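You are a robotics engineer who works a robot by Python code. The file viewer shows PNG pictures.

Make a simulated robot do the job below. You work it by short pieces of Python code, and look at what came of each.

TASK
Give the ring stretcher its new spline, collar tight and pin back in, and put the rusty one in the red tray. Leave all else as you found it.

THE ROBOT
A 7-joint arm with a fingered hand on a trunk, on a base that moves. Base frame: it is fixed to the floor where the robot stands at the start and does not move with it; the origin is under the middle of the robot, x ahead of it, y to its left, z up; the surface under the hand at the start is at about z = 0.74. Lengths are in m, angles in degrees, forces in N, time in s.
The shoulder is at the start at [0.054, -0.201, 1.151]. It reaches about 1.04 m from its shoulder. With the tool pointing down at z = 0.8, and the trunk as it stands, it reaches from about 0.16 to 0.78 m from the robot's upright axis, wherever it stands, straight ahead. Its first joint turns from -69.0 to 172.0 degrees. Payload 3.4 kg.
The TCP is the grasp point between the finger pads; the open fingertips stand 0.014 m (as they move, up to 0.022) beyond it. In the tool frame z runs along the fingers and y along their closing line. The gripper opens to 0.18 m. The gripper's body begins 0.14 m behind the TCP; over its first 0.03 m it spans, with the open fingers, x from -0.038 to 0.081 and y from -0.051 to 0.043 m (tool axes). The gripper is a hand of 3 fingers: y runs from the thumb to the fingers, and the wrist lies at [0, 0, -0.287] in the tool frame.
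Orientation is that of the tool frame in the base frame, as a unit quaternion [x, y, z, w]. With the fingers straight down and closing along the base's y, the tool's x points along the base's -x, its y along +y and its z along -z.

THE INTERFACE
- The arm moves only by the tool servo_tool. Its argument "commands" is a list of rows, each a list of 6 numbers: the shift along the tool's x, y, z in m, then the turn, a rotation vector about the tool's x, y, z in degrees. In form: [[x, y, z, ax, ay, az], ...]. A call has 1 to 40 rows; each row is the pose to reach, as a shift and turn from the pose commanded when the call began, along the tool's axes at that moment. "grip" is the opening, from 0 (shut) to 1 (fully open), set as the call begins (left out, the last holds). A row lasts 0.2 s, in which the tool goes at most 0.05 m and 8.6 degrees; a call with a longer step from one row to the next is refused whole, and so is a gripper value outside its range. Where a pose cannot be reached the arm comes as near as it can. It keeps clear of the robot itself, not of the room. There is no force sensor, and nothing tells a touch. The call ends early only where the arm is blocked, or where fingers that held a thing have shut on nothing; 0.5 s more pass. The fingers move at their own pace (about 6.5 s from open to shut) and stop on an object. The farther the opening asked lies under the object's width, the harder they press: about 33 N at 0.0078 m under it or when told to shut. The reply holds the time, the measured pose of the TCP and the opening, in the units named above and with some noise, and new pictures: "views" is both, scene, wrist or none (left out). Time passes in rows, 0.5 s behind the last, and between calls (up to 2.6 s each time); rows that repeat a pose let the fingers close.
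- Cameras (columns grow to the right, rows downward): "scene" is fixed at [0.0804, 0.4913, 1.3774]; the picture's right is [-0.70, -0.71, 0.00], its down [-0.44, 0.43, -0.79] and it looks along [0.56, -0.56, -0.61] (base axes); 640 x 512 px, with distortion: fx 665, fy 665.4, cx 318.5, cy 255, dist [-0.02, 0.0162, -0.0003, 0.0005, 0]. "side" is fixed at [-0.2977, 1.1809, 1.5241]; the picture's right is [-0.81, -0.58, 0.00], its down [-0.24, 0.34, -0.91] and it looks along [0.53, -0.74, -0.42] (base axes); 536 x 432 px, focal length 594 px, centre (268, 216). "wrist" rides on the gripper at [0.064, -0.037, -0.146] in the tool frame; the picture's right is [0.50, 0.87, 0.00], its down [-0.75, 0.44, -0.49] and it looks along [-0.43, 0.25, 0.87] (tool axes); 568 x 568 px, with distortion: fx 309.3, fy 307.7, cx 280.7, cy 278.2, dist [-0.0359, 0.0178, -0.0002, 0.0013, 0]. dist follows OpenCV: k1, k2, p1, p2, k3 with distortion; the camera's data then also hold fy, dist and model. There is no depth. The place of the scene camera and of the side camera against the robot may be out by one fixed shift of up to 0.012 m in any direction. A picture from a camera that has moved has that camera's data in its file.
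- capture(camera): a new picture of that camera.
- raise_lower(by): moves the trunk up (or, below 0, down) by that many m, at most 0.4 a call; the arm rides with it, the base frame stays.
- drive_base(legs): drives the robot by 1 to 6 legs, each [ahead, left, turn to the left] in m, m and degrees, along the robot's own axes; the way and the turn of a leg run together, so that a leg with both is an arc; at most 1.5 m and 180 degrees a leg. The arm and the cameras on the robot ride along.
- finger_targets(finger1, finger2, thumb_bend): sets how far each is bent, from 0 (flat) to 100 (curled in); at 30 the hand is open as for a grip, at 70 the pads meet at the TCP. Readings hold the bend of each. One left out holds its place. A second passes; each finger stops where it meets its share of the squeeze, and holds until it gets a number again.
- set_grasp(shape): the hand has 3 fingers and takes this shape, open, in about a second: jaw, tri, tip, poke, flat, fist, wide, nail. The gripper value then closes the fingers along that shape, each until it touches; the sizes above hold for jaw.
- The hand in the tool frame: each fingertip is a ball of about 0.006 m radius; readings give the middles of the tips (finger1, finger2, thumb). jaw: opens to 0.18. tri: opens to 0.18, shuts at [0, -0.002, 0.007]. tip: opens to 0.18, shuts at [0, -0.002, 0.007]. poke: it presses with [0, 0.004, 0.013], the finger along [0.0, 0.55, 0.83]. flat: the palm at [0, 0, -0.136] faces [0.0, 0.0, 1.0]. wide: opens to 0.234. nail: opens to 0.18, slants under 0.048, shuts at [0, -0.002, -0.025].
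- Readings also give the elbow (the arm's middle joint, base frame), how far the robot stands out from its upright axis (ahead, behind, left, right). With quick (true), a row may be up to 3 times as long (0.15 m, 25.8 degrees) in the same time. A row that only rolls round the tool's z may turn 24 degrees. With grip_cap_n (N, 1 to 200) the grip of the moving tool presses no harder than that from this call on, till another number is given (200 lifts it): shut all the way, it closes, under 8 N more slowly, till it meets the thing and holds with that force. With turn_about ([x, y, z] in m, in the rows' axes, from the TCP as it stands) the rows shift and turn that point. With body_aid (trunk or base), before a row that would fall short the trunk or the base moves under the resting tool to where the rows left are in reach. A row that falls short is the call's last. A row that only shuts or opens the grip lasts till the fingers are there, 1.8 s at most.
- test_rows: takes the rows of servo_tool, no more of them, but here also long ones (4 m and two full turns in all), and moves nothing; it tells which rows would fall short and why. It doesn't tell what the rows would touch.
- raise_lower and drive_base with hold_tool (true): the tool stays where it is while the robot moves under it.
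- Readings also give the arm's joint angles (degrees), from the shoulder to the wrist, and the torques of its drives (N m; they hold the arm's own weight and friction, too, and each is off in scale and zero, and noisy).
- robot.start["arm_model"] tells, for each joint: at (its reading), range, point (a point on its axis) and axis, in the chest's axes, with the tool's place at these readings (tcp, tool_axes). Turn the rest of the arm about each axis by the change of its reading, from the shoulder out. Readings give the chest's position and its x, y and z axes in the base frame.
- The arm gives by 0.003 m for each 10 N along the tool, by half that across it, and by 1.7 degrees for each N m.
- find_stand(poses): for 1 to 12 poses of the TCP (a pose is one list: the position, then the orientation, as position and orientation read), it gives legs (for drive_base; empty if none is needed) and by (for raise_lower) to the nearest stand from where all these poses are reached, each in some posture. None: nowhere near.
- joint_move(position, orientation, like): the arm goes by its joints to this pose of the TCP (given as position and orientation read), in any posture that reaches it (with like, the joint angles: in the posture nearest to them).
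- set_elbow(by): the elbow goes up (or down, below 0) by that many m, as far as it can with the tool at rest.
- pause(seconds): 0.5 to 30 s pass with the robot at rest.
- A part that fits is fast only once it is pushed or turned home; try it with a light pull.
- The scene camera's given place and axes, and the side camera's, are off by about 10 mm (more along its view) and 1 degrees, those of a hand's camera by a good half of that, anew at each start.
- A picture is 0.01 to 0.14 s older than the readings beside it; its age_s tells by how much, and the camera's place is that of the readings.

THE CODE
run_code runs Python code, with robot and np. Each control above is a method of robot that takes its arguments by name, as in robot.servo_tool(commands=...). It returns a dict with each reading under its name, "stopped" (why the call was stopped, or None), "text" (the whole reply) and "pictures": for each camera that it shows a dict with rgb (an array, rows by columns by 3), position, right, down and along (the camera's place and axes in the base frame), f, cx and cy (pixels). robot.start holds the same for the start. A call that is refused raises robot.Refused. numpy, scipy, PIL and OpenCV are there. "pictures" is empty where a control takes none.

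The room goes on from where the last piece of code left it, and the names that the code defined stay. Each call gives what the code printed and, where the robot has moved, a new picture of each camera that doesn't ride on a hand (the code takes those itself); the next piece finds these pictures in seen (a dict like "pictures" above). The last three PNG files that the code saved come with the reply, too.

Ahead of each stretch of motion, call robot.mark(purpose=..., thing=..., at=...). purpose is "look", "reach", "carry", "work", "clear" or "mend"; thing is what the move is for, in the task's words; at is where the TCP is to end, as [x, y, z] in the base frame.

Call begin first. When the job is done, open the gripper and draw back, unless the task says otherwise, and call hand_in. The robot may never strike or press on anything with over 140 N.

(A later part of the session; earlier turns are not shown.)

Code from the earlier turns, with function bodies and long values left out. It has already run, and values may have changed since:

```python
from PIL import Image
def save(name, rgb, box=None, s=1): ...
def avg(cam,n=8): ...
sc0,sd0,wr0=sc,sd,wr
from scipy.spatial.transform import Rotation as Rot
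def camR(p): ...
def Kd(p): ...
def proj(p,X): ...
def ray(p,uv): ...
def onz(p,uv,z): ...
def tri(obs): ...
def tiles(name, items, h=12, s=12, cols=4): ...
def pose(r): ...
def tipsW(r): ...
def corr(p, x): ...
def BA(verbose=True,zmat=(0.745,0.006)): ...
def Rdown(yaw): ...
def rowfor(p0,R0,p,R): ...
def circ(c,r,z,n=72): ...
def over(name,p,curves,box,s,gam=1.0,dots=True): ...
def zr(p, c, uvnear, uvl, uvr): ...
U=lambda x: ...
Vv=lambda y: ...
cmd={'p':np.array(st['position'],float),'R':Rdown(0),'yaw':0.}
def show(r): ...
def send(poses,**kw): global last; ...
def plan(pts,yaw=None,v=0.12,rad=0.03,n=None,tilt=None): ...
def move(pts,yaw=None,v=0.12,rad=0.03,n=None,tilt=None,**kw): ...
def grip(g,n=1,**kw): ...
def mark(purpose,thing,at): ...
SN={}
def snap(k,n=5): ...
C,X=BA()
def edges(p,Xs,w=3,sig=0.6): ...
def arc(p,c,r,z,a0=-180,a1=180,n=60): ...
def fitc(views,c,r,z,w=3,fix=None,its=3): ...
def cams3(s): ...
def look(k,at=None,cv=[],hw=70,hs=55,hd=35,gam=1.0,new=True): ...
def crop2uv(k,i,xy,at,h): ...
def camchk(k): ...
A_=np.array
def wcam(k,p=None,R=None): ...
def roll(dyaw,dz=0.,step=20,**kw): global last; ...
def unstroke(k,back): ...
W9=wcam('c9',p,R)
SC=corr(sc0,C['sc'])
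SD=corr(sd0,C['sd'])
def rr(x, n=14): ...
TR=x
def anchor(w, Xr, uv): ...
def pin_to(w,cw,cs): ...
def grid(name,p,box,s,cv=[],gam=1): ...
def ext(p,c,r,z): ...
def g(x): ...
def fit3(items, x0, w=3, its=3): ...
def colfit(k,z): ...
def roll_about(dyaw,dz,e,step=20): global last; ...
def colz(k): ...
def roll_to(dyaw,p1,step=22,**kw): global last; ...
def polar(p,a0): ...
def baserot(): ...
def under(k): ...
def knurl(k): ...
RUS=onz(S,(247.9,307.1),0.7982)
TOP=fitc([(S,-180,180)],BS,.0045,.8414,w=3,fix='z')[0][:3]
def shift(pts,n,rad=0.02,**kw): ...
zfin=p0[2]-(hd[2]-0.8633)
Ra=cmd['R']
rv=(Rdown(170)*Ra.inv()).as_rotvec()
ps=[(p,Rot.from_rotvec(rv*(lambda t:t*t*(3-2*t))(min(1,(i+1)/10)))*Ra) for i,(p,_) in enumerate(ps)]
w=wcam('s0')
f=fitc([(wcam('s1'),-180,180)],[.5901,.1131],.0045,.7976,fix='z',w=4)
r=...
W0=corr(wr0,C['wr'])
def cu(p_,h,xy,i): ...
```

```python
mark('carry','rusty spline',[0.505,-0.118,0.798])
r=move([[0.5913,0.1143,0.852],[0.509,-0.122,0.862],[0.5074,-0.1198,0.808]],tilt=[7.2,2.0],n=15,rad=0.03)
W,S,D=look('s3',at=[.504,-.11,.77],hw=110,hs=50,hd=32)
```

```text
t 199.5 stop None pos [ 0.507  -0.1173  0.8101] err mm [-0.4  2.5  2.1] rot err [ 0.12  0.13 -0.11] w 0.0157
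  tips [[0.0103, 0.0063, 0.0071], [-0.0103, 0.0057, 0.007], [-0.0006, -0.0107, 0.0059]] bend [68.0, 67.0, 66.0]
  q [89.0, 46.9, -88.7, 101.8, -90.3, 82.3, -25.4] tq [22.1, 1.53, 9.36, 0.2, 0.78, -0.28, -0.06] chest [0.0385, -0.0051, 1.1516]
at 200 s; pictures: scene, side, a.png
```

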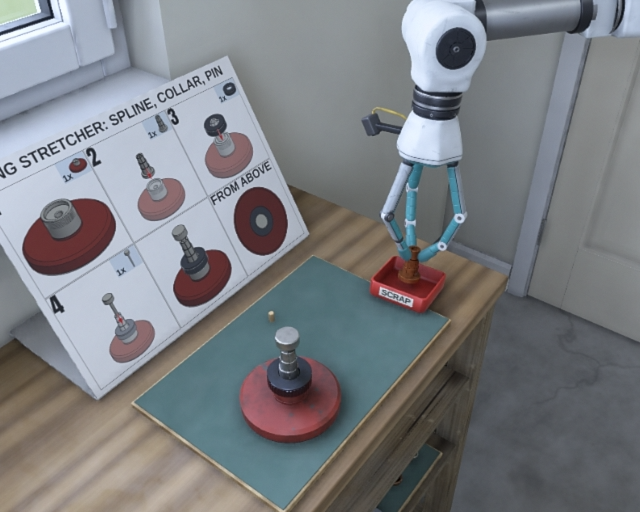

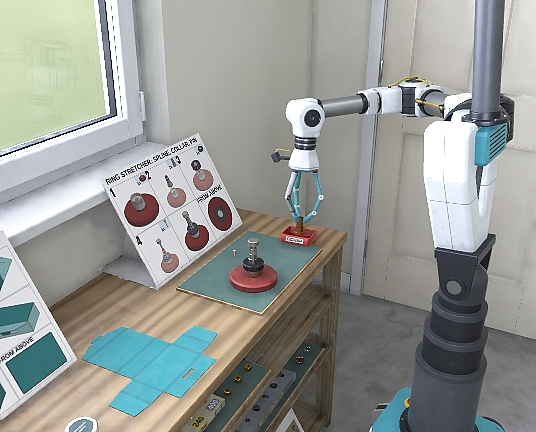

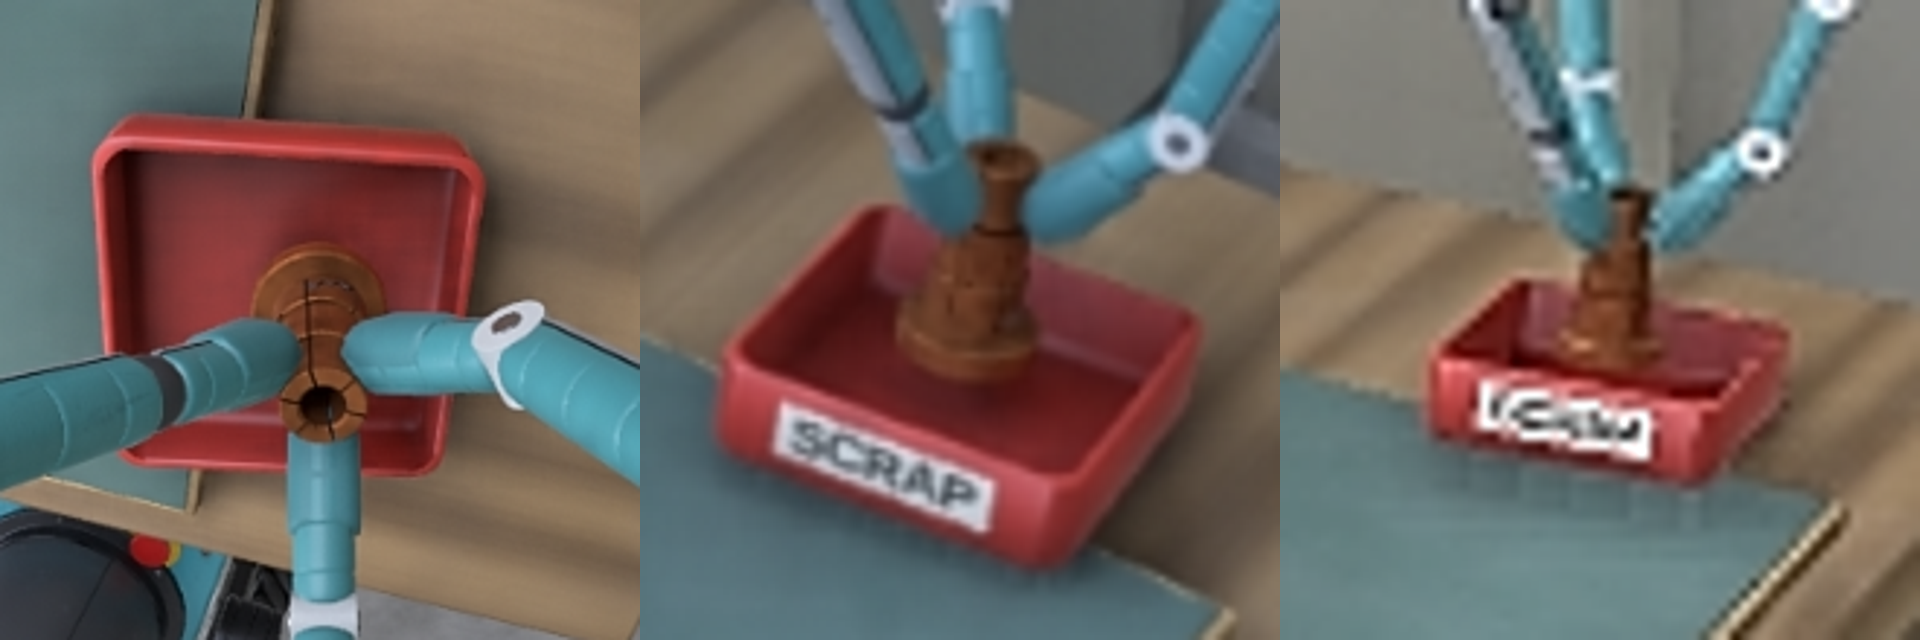

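```python
r=move([[0.5070,-0.1184,0.7965]],n=4)
W,S,D=look('s4',at=[.504,-.11,.77],hw=110,hs=50,hd=32); camchk('s3'); camchk('s4')
```

```text
t 200.7 stop None pos [ 0.5071 -0.1166  0.7979] err mm [0.1 1.8 1.4] rot err [ 0.12  0.13 -0.11] w 0.0156
  tips [[0.0103, 0.0063, 0.0071], [-0.0097, 0.007, 0.0074], [-0.0006, -0.0107, 0.0059]] bend [68.0, 67.0, 66.0]
  q [88.0, 46.7, -89.1, 101.7, -91.2, 81.3, -25.4] tq [21.6, 3.04, 9.21, 0.72, 0.6, -0.28, -0.07] chest [0.0385, -0.0051, 1.1516]
s3 [  0.5  -6.6 161.4] [  3.2  -7.1 163.2]
s4 [  1.5  -8.5 161.3] [  3.3  -8.5 162.7]
at 201 s; pictures: scene, side, a.png
```

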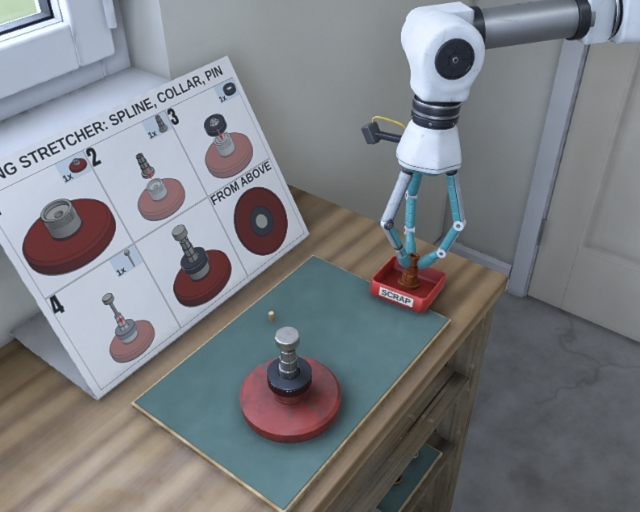

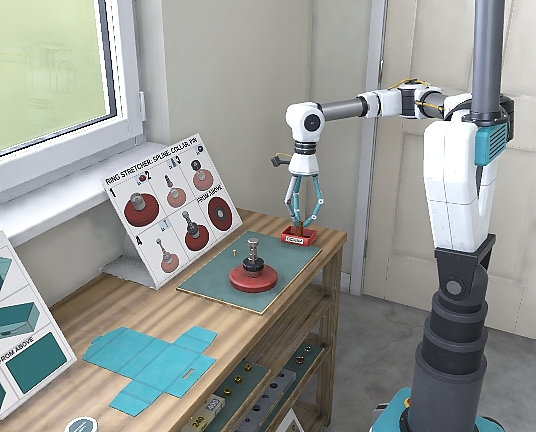

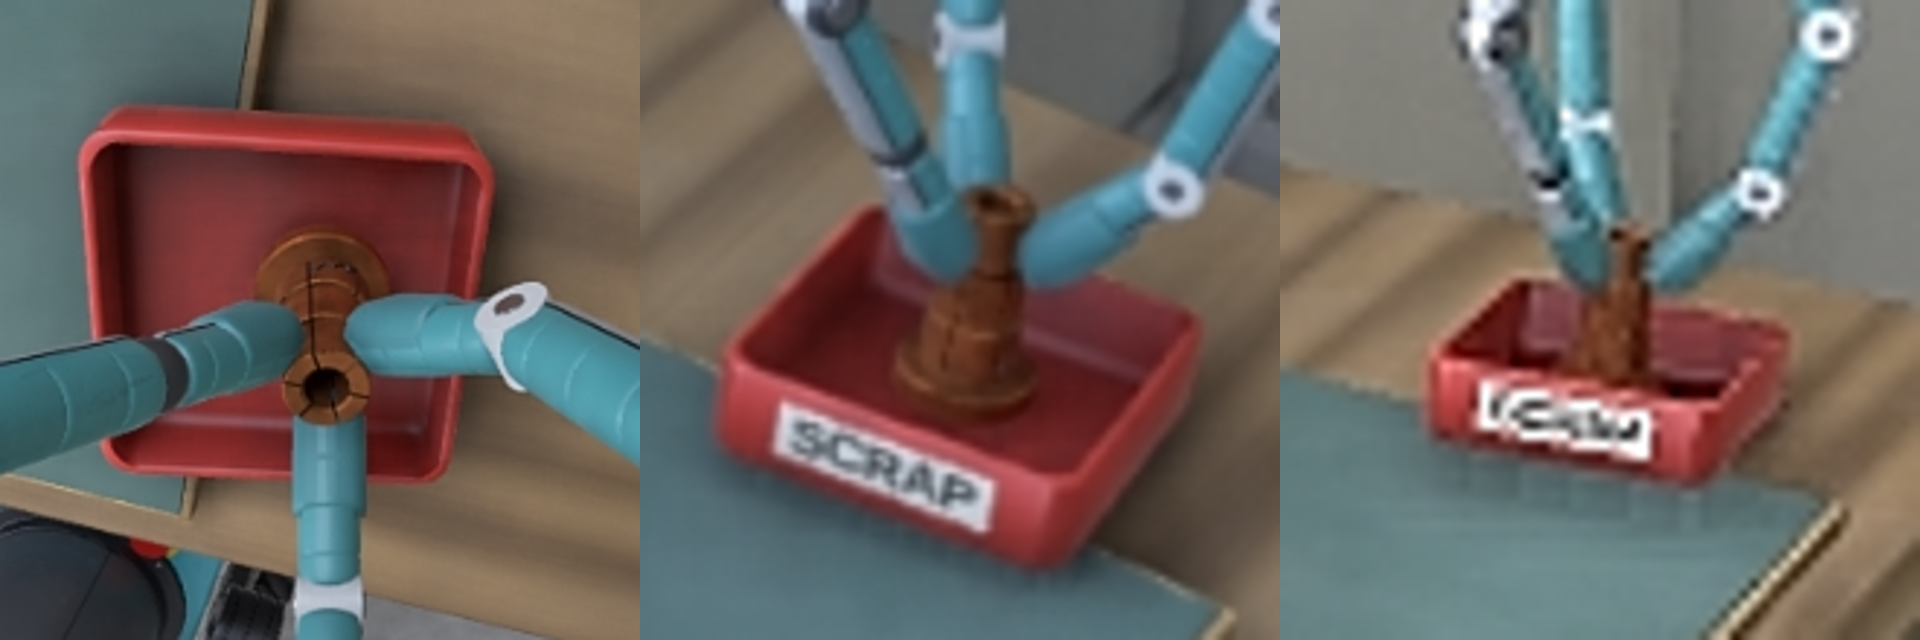

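```python
mark('clear','rusty spline',[0.48,-0.13,0.93])
r=grip(0.22)
r=move([[0.508,-0.123,0.85],[0.482,-0.132,0.93]],tilt=[0,0],n=10,grip=0.6)
s=snap('end'); W,S,D=cams3(s)
out=Image.new('RGB',(1920,900))
out.paste(over(None,SC,[],(220,230,460,455),4),(0,0)); out.paste(over(None,S,[],(220,230,460,455),4),(960,0)); out.save('a.png')
out=Image.new('RGB',(1760,720))
out.paste(over(None,SD,[],(220,210,330,300),8),(0,0)); out.paste(over(None,D,[],(220,210,330,300),8),(880,0)); out.save('b.png')
save('c.png',W['rgb'],None,1.5)
for k in ('h1','end'): print(k,fitc([(cams3(SN[k])[1],-180,180)],[.4692,.1539],.013,.8633,fix='x'),under(k))
print(baserot())
```

```text
t 202.1 stop None pos [ 0.5054 -0.1162  0.7963] err mm [-1.6  2.2 -0.2] rot err [ 0.12  0.13 -0.11] w 0.0415
  tips [[0.0234, 0.0133, 0.0068], [-0.0222, 0.0128, 0.0062], [0.0005, -0.0264, 0.0072]] bend [61.0, 61.0, 61.0]
  q [87.9, 46.8, -89.1, 101.7, -91.3, 81.2, -25.4] tq [21.71, 2.25, 9.12, 0.83, 0.73, -0.23, -0.07] chest [0.0383, -0.0051, 1.1516]
t 204.6 stop None pos [ 0.482  -0.1296  0.9306] err mm [0.  2.4 0.6] rot err [ 0.22 -0.13 -0.21] w 0.1068
  tips [[0.0521, 0.0304, 0.0072], [-0.052, 0.0297, 0.0072], [0.0006, -0.0604, 0.0067]] bend [46.0, 46.0, 47.0]
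  q [101.1, 45.8, -85.2, 107.9, -84.8, 96.6, -17.3] tq [21.61, 0.3, 8.54, -1.28, 0.6, -0.09, -0.01] chest [0.0381, -0.0048, 1.152]
h1 (array([0.4692, 0.1534, 0.8628, 0.0133]), 0.15, 60) 790.12
end (array([0.4692, 0.1546, 0.8634, 0.0133]), 0.1, 60) 789.22
(np.float64(0.978792813702673), np.float64(-1.0))
at 205 s; pictures: scene, side, a.png, b.png, c.png
```

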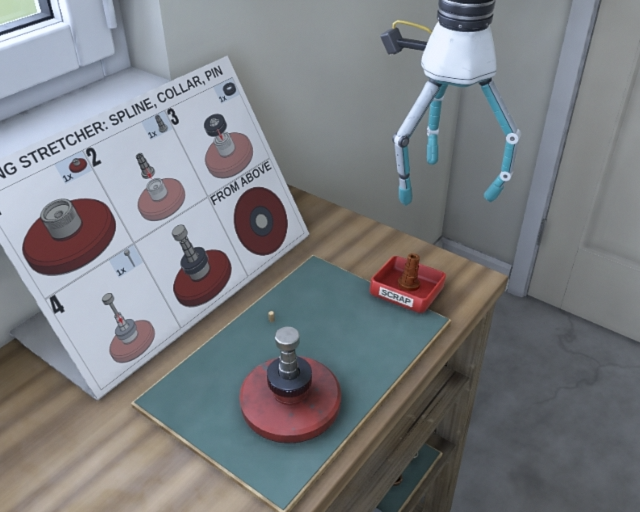

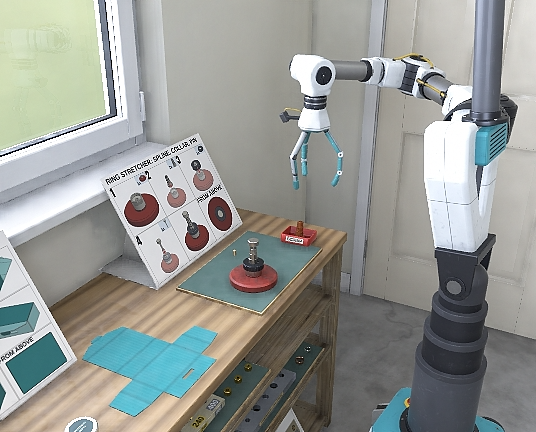

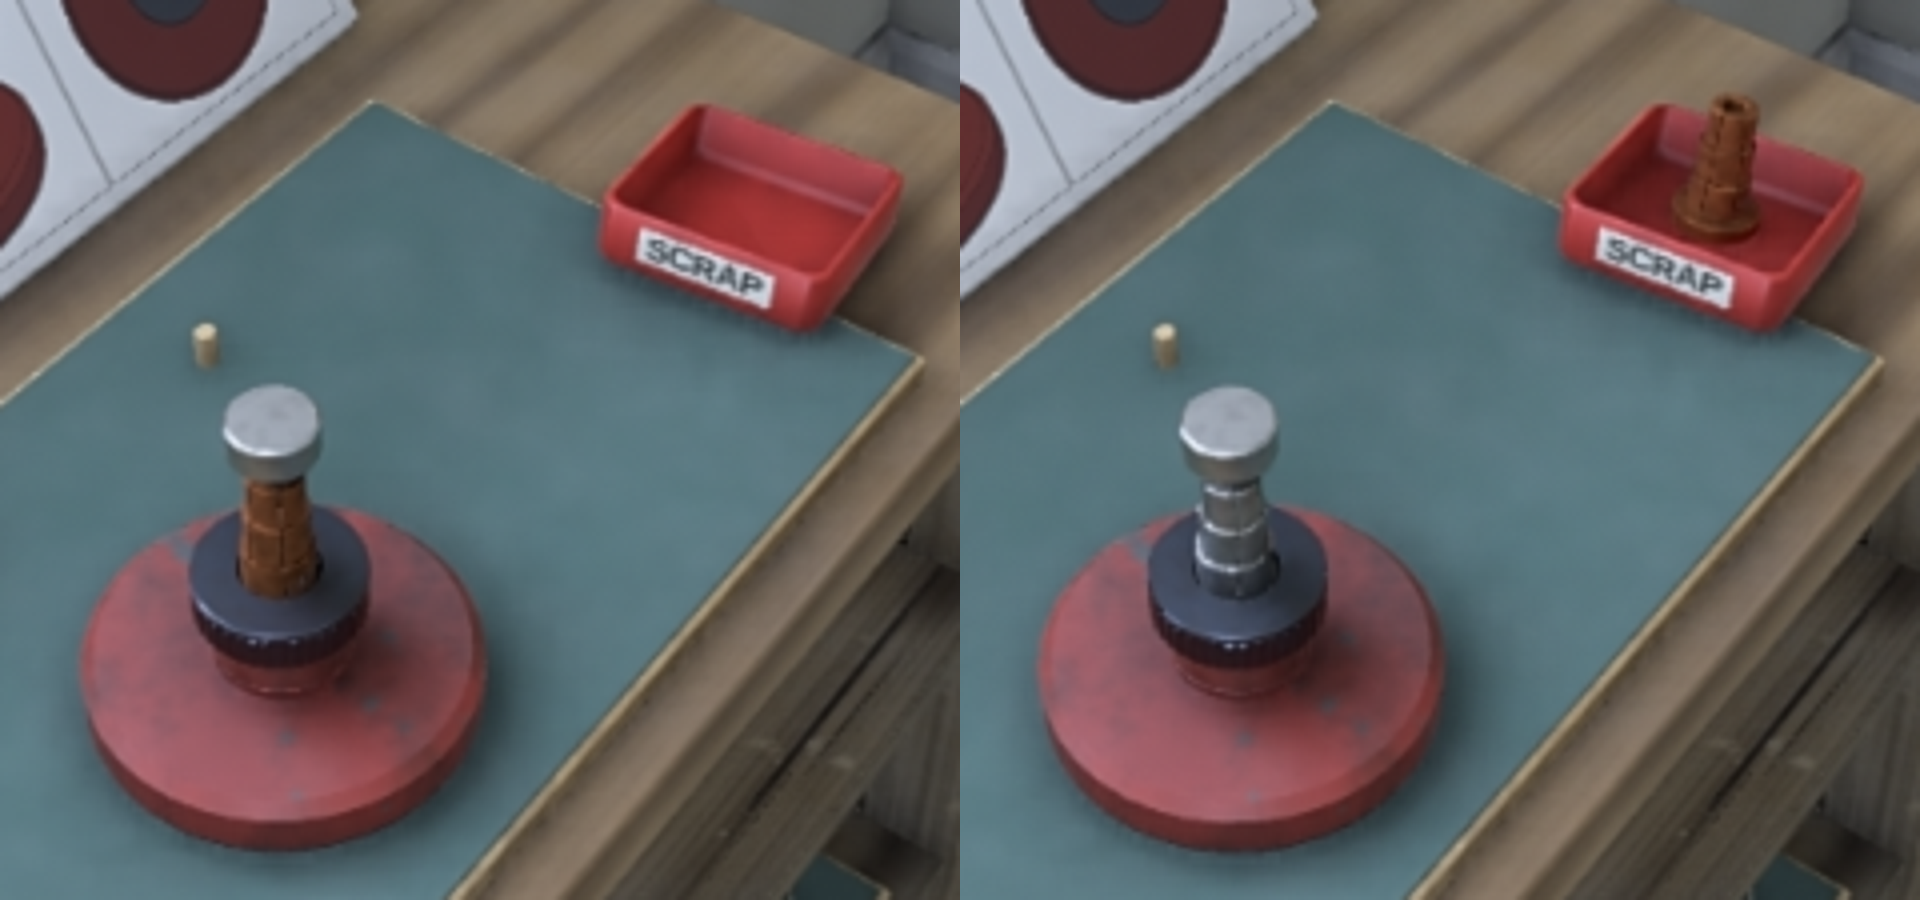

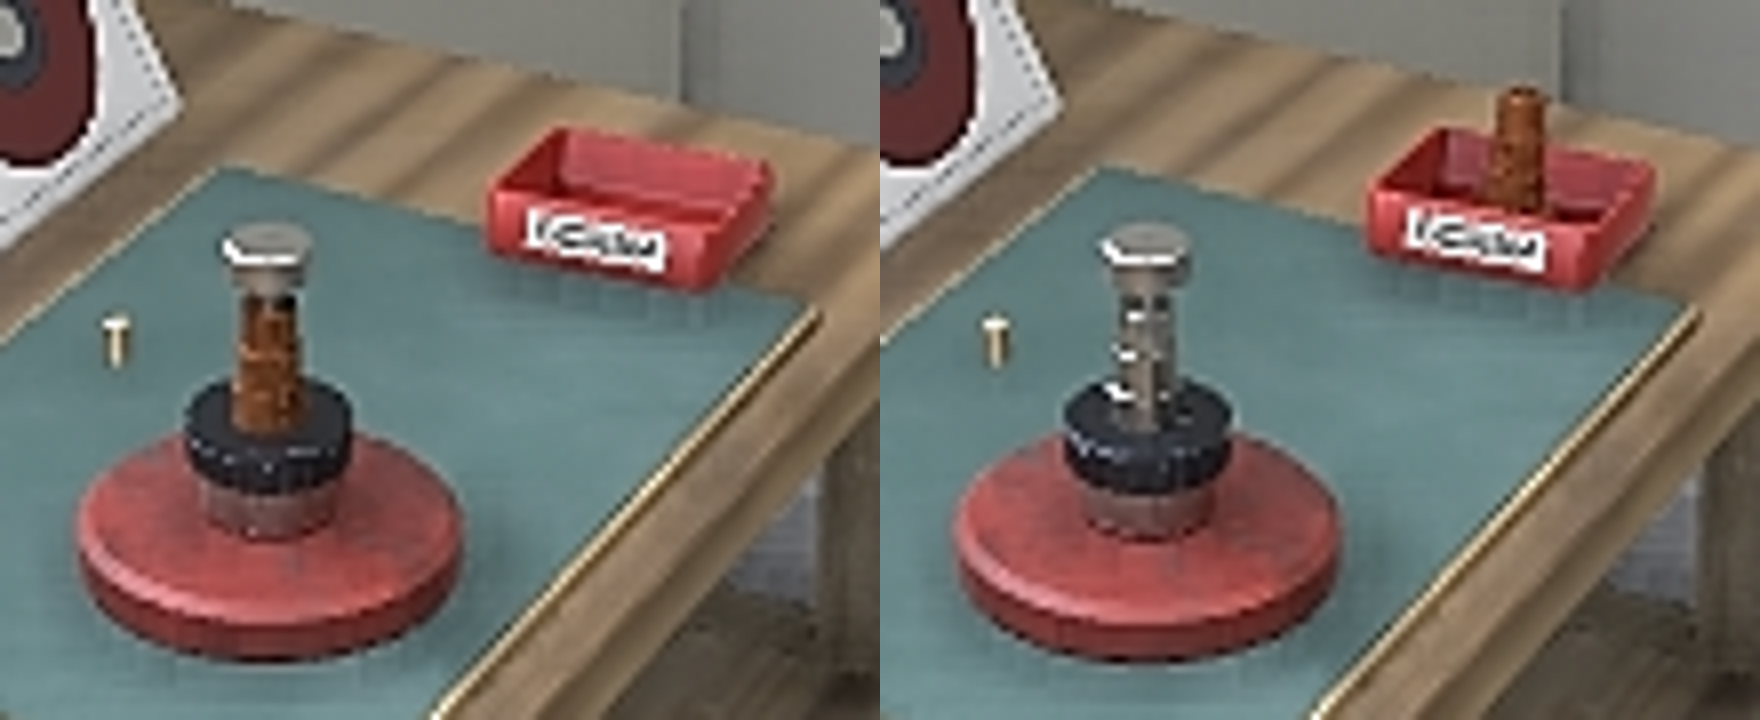

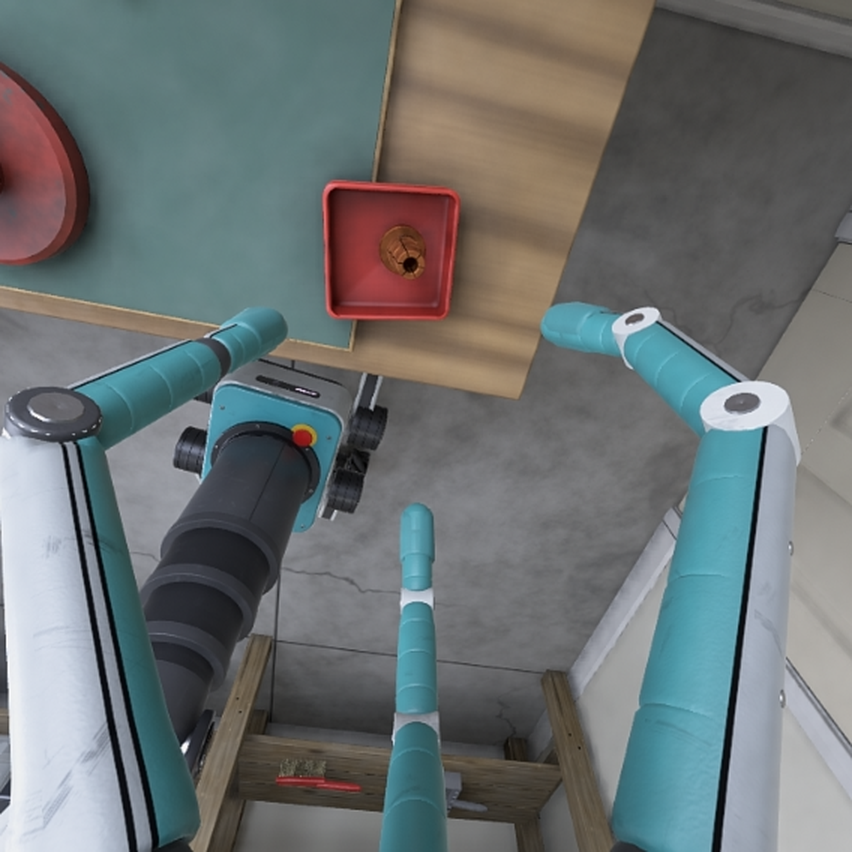

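Request:
hand_in()

```text
Handed in.
```

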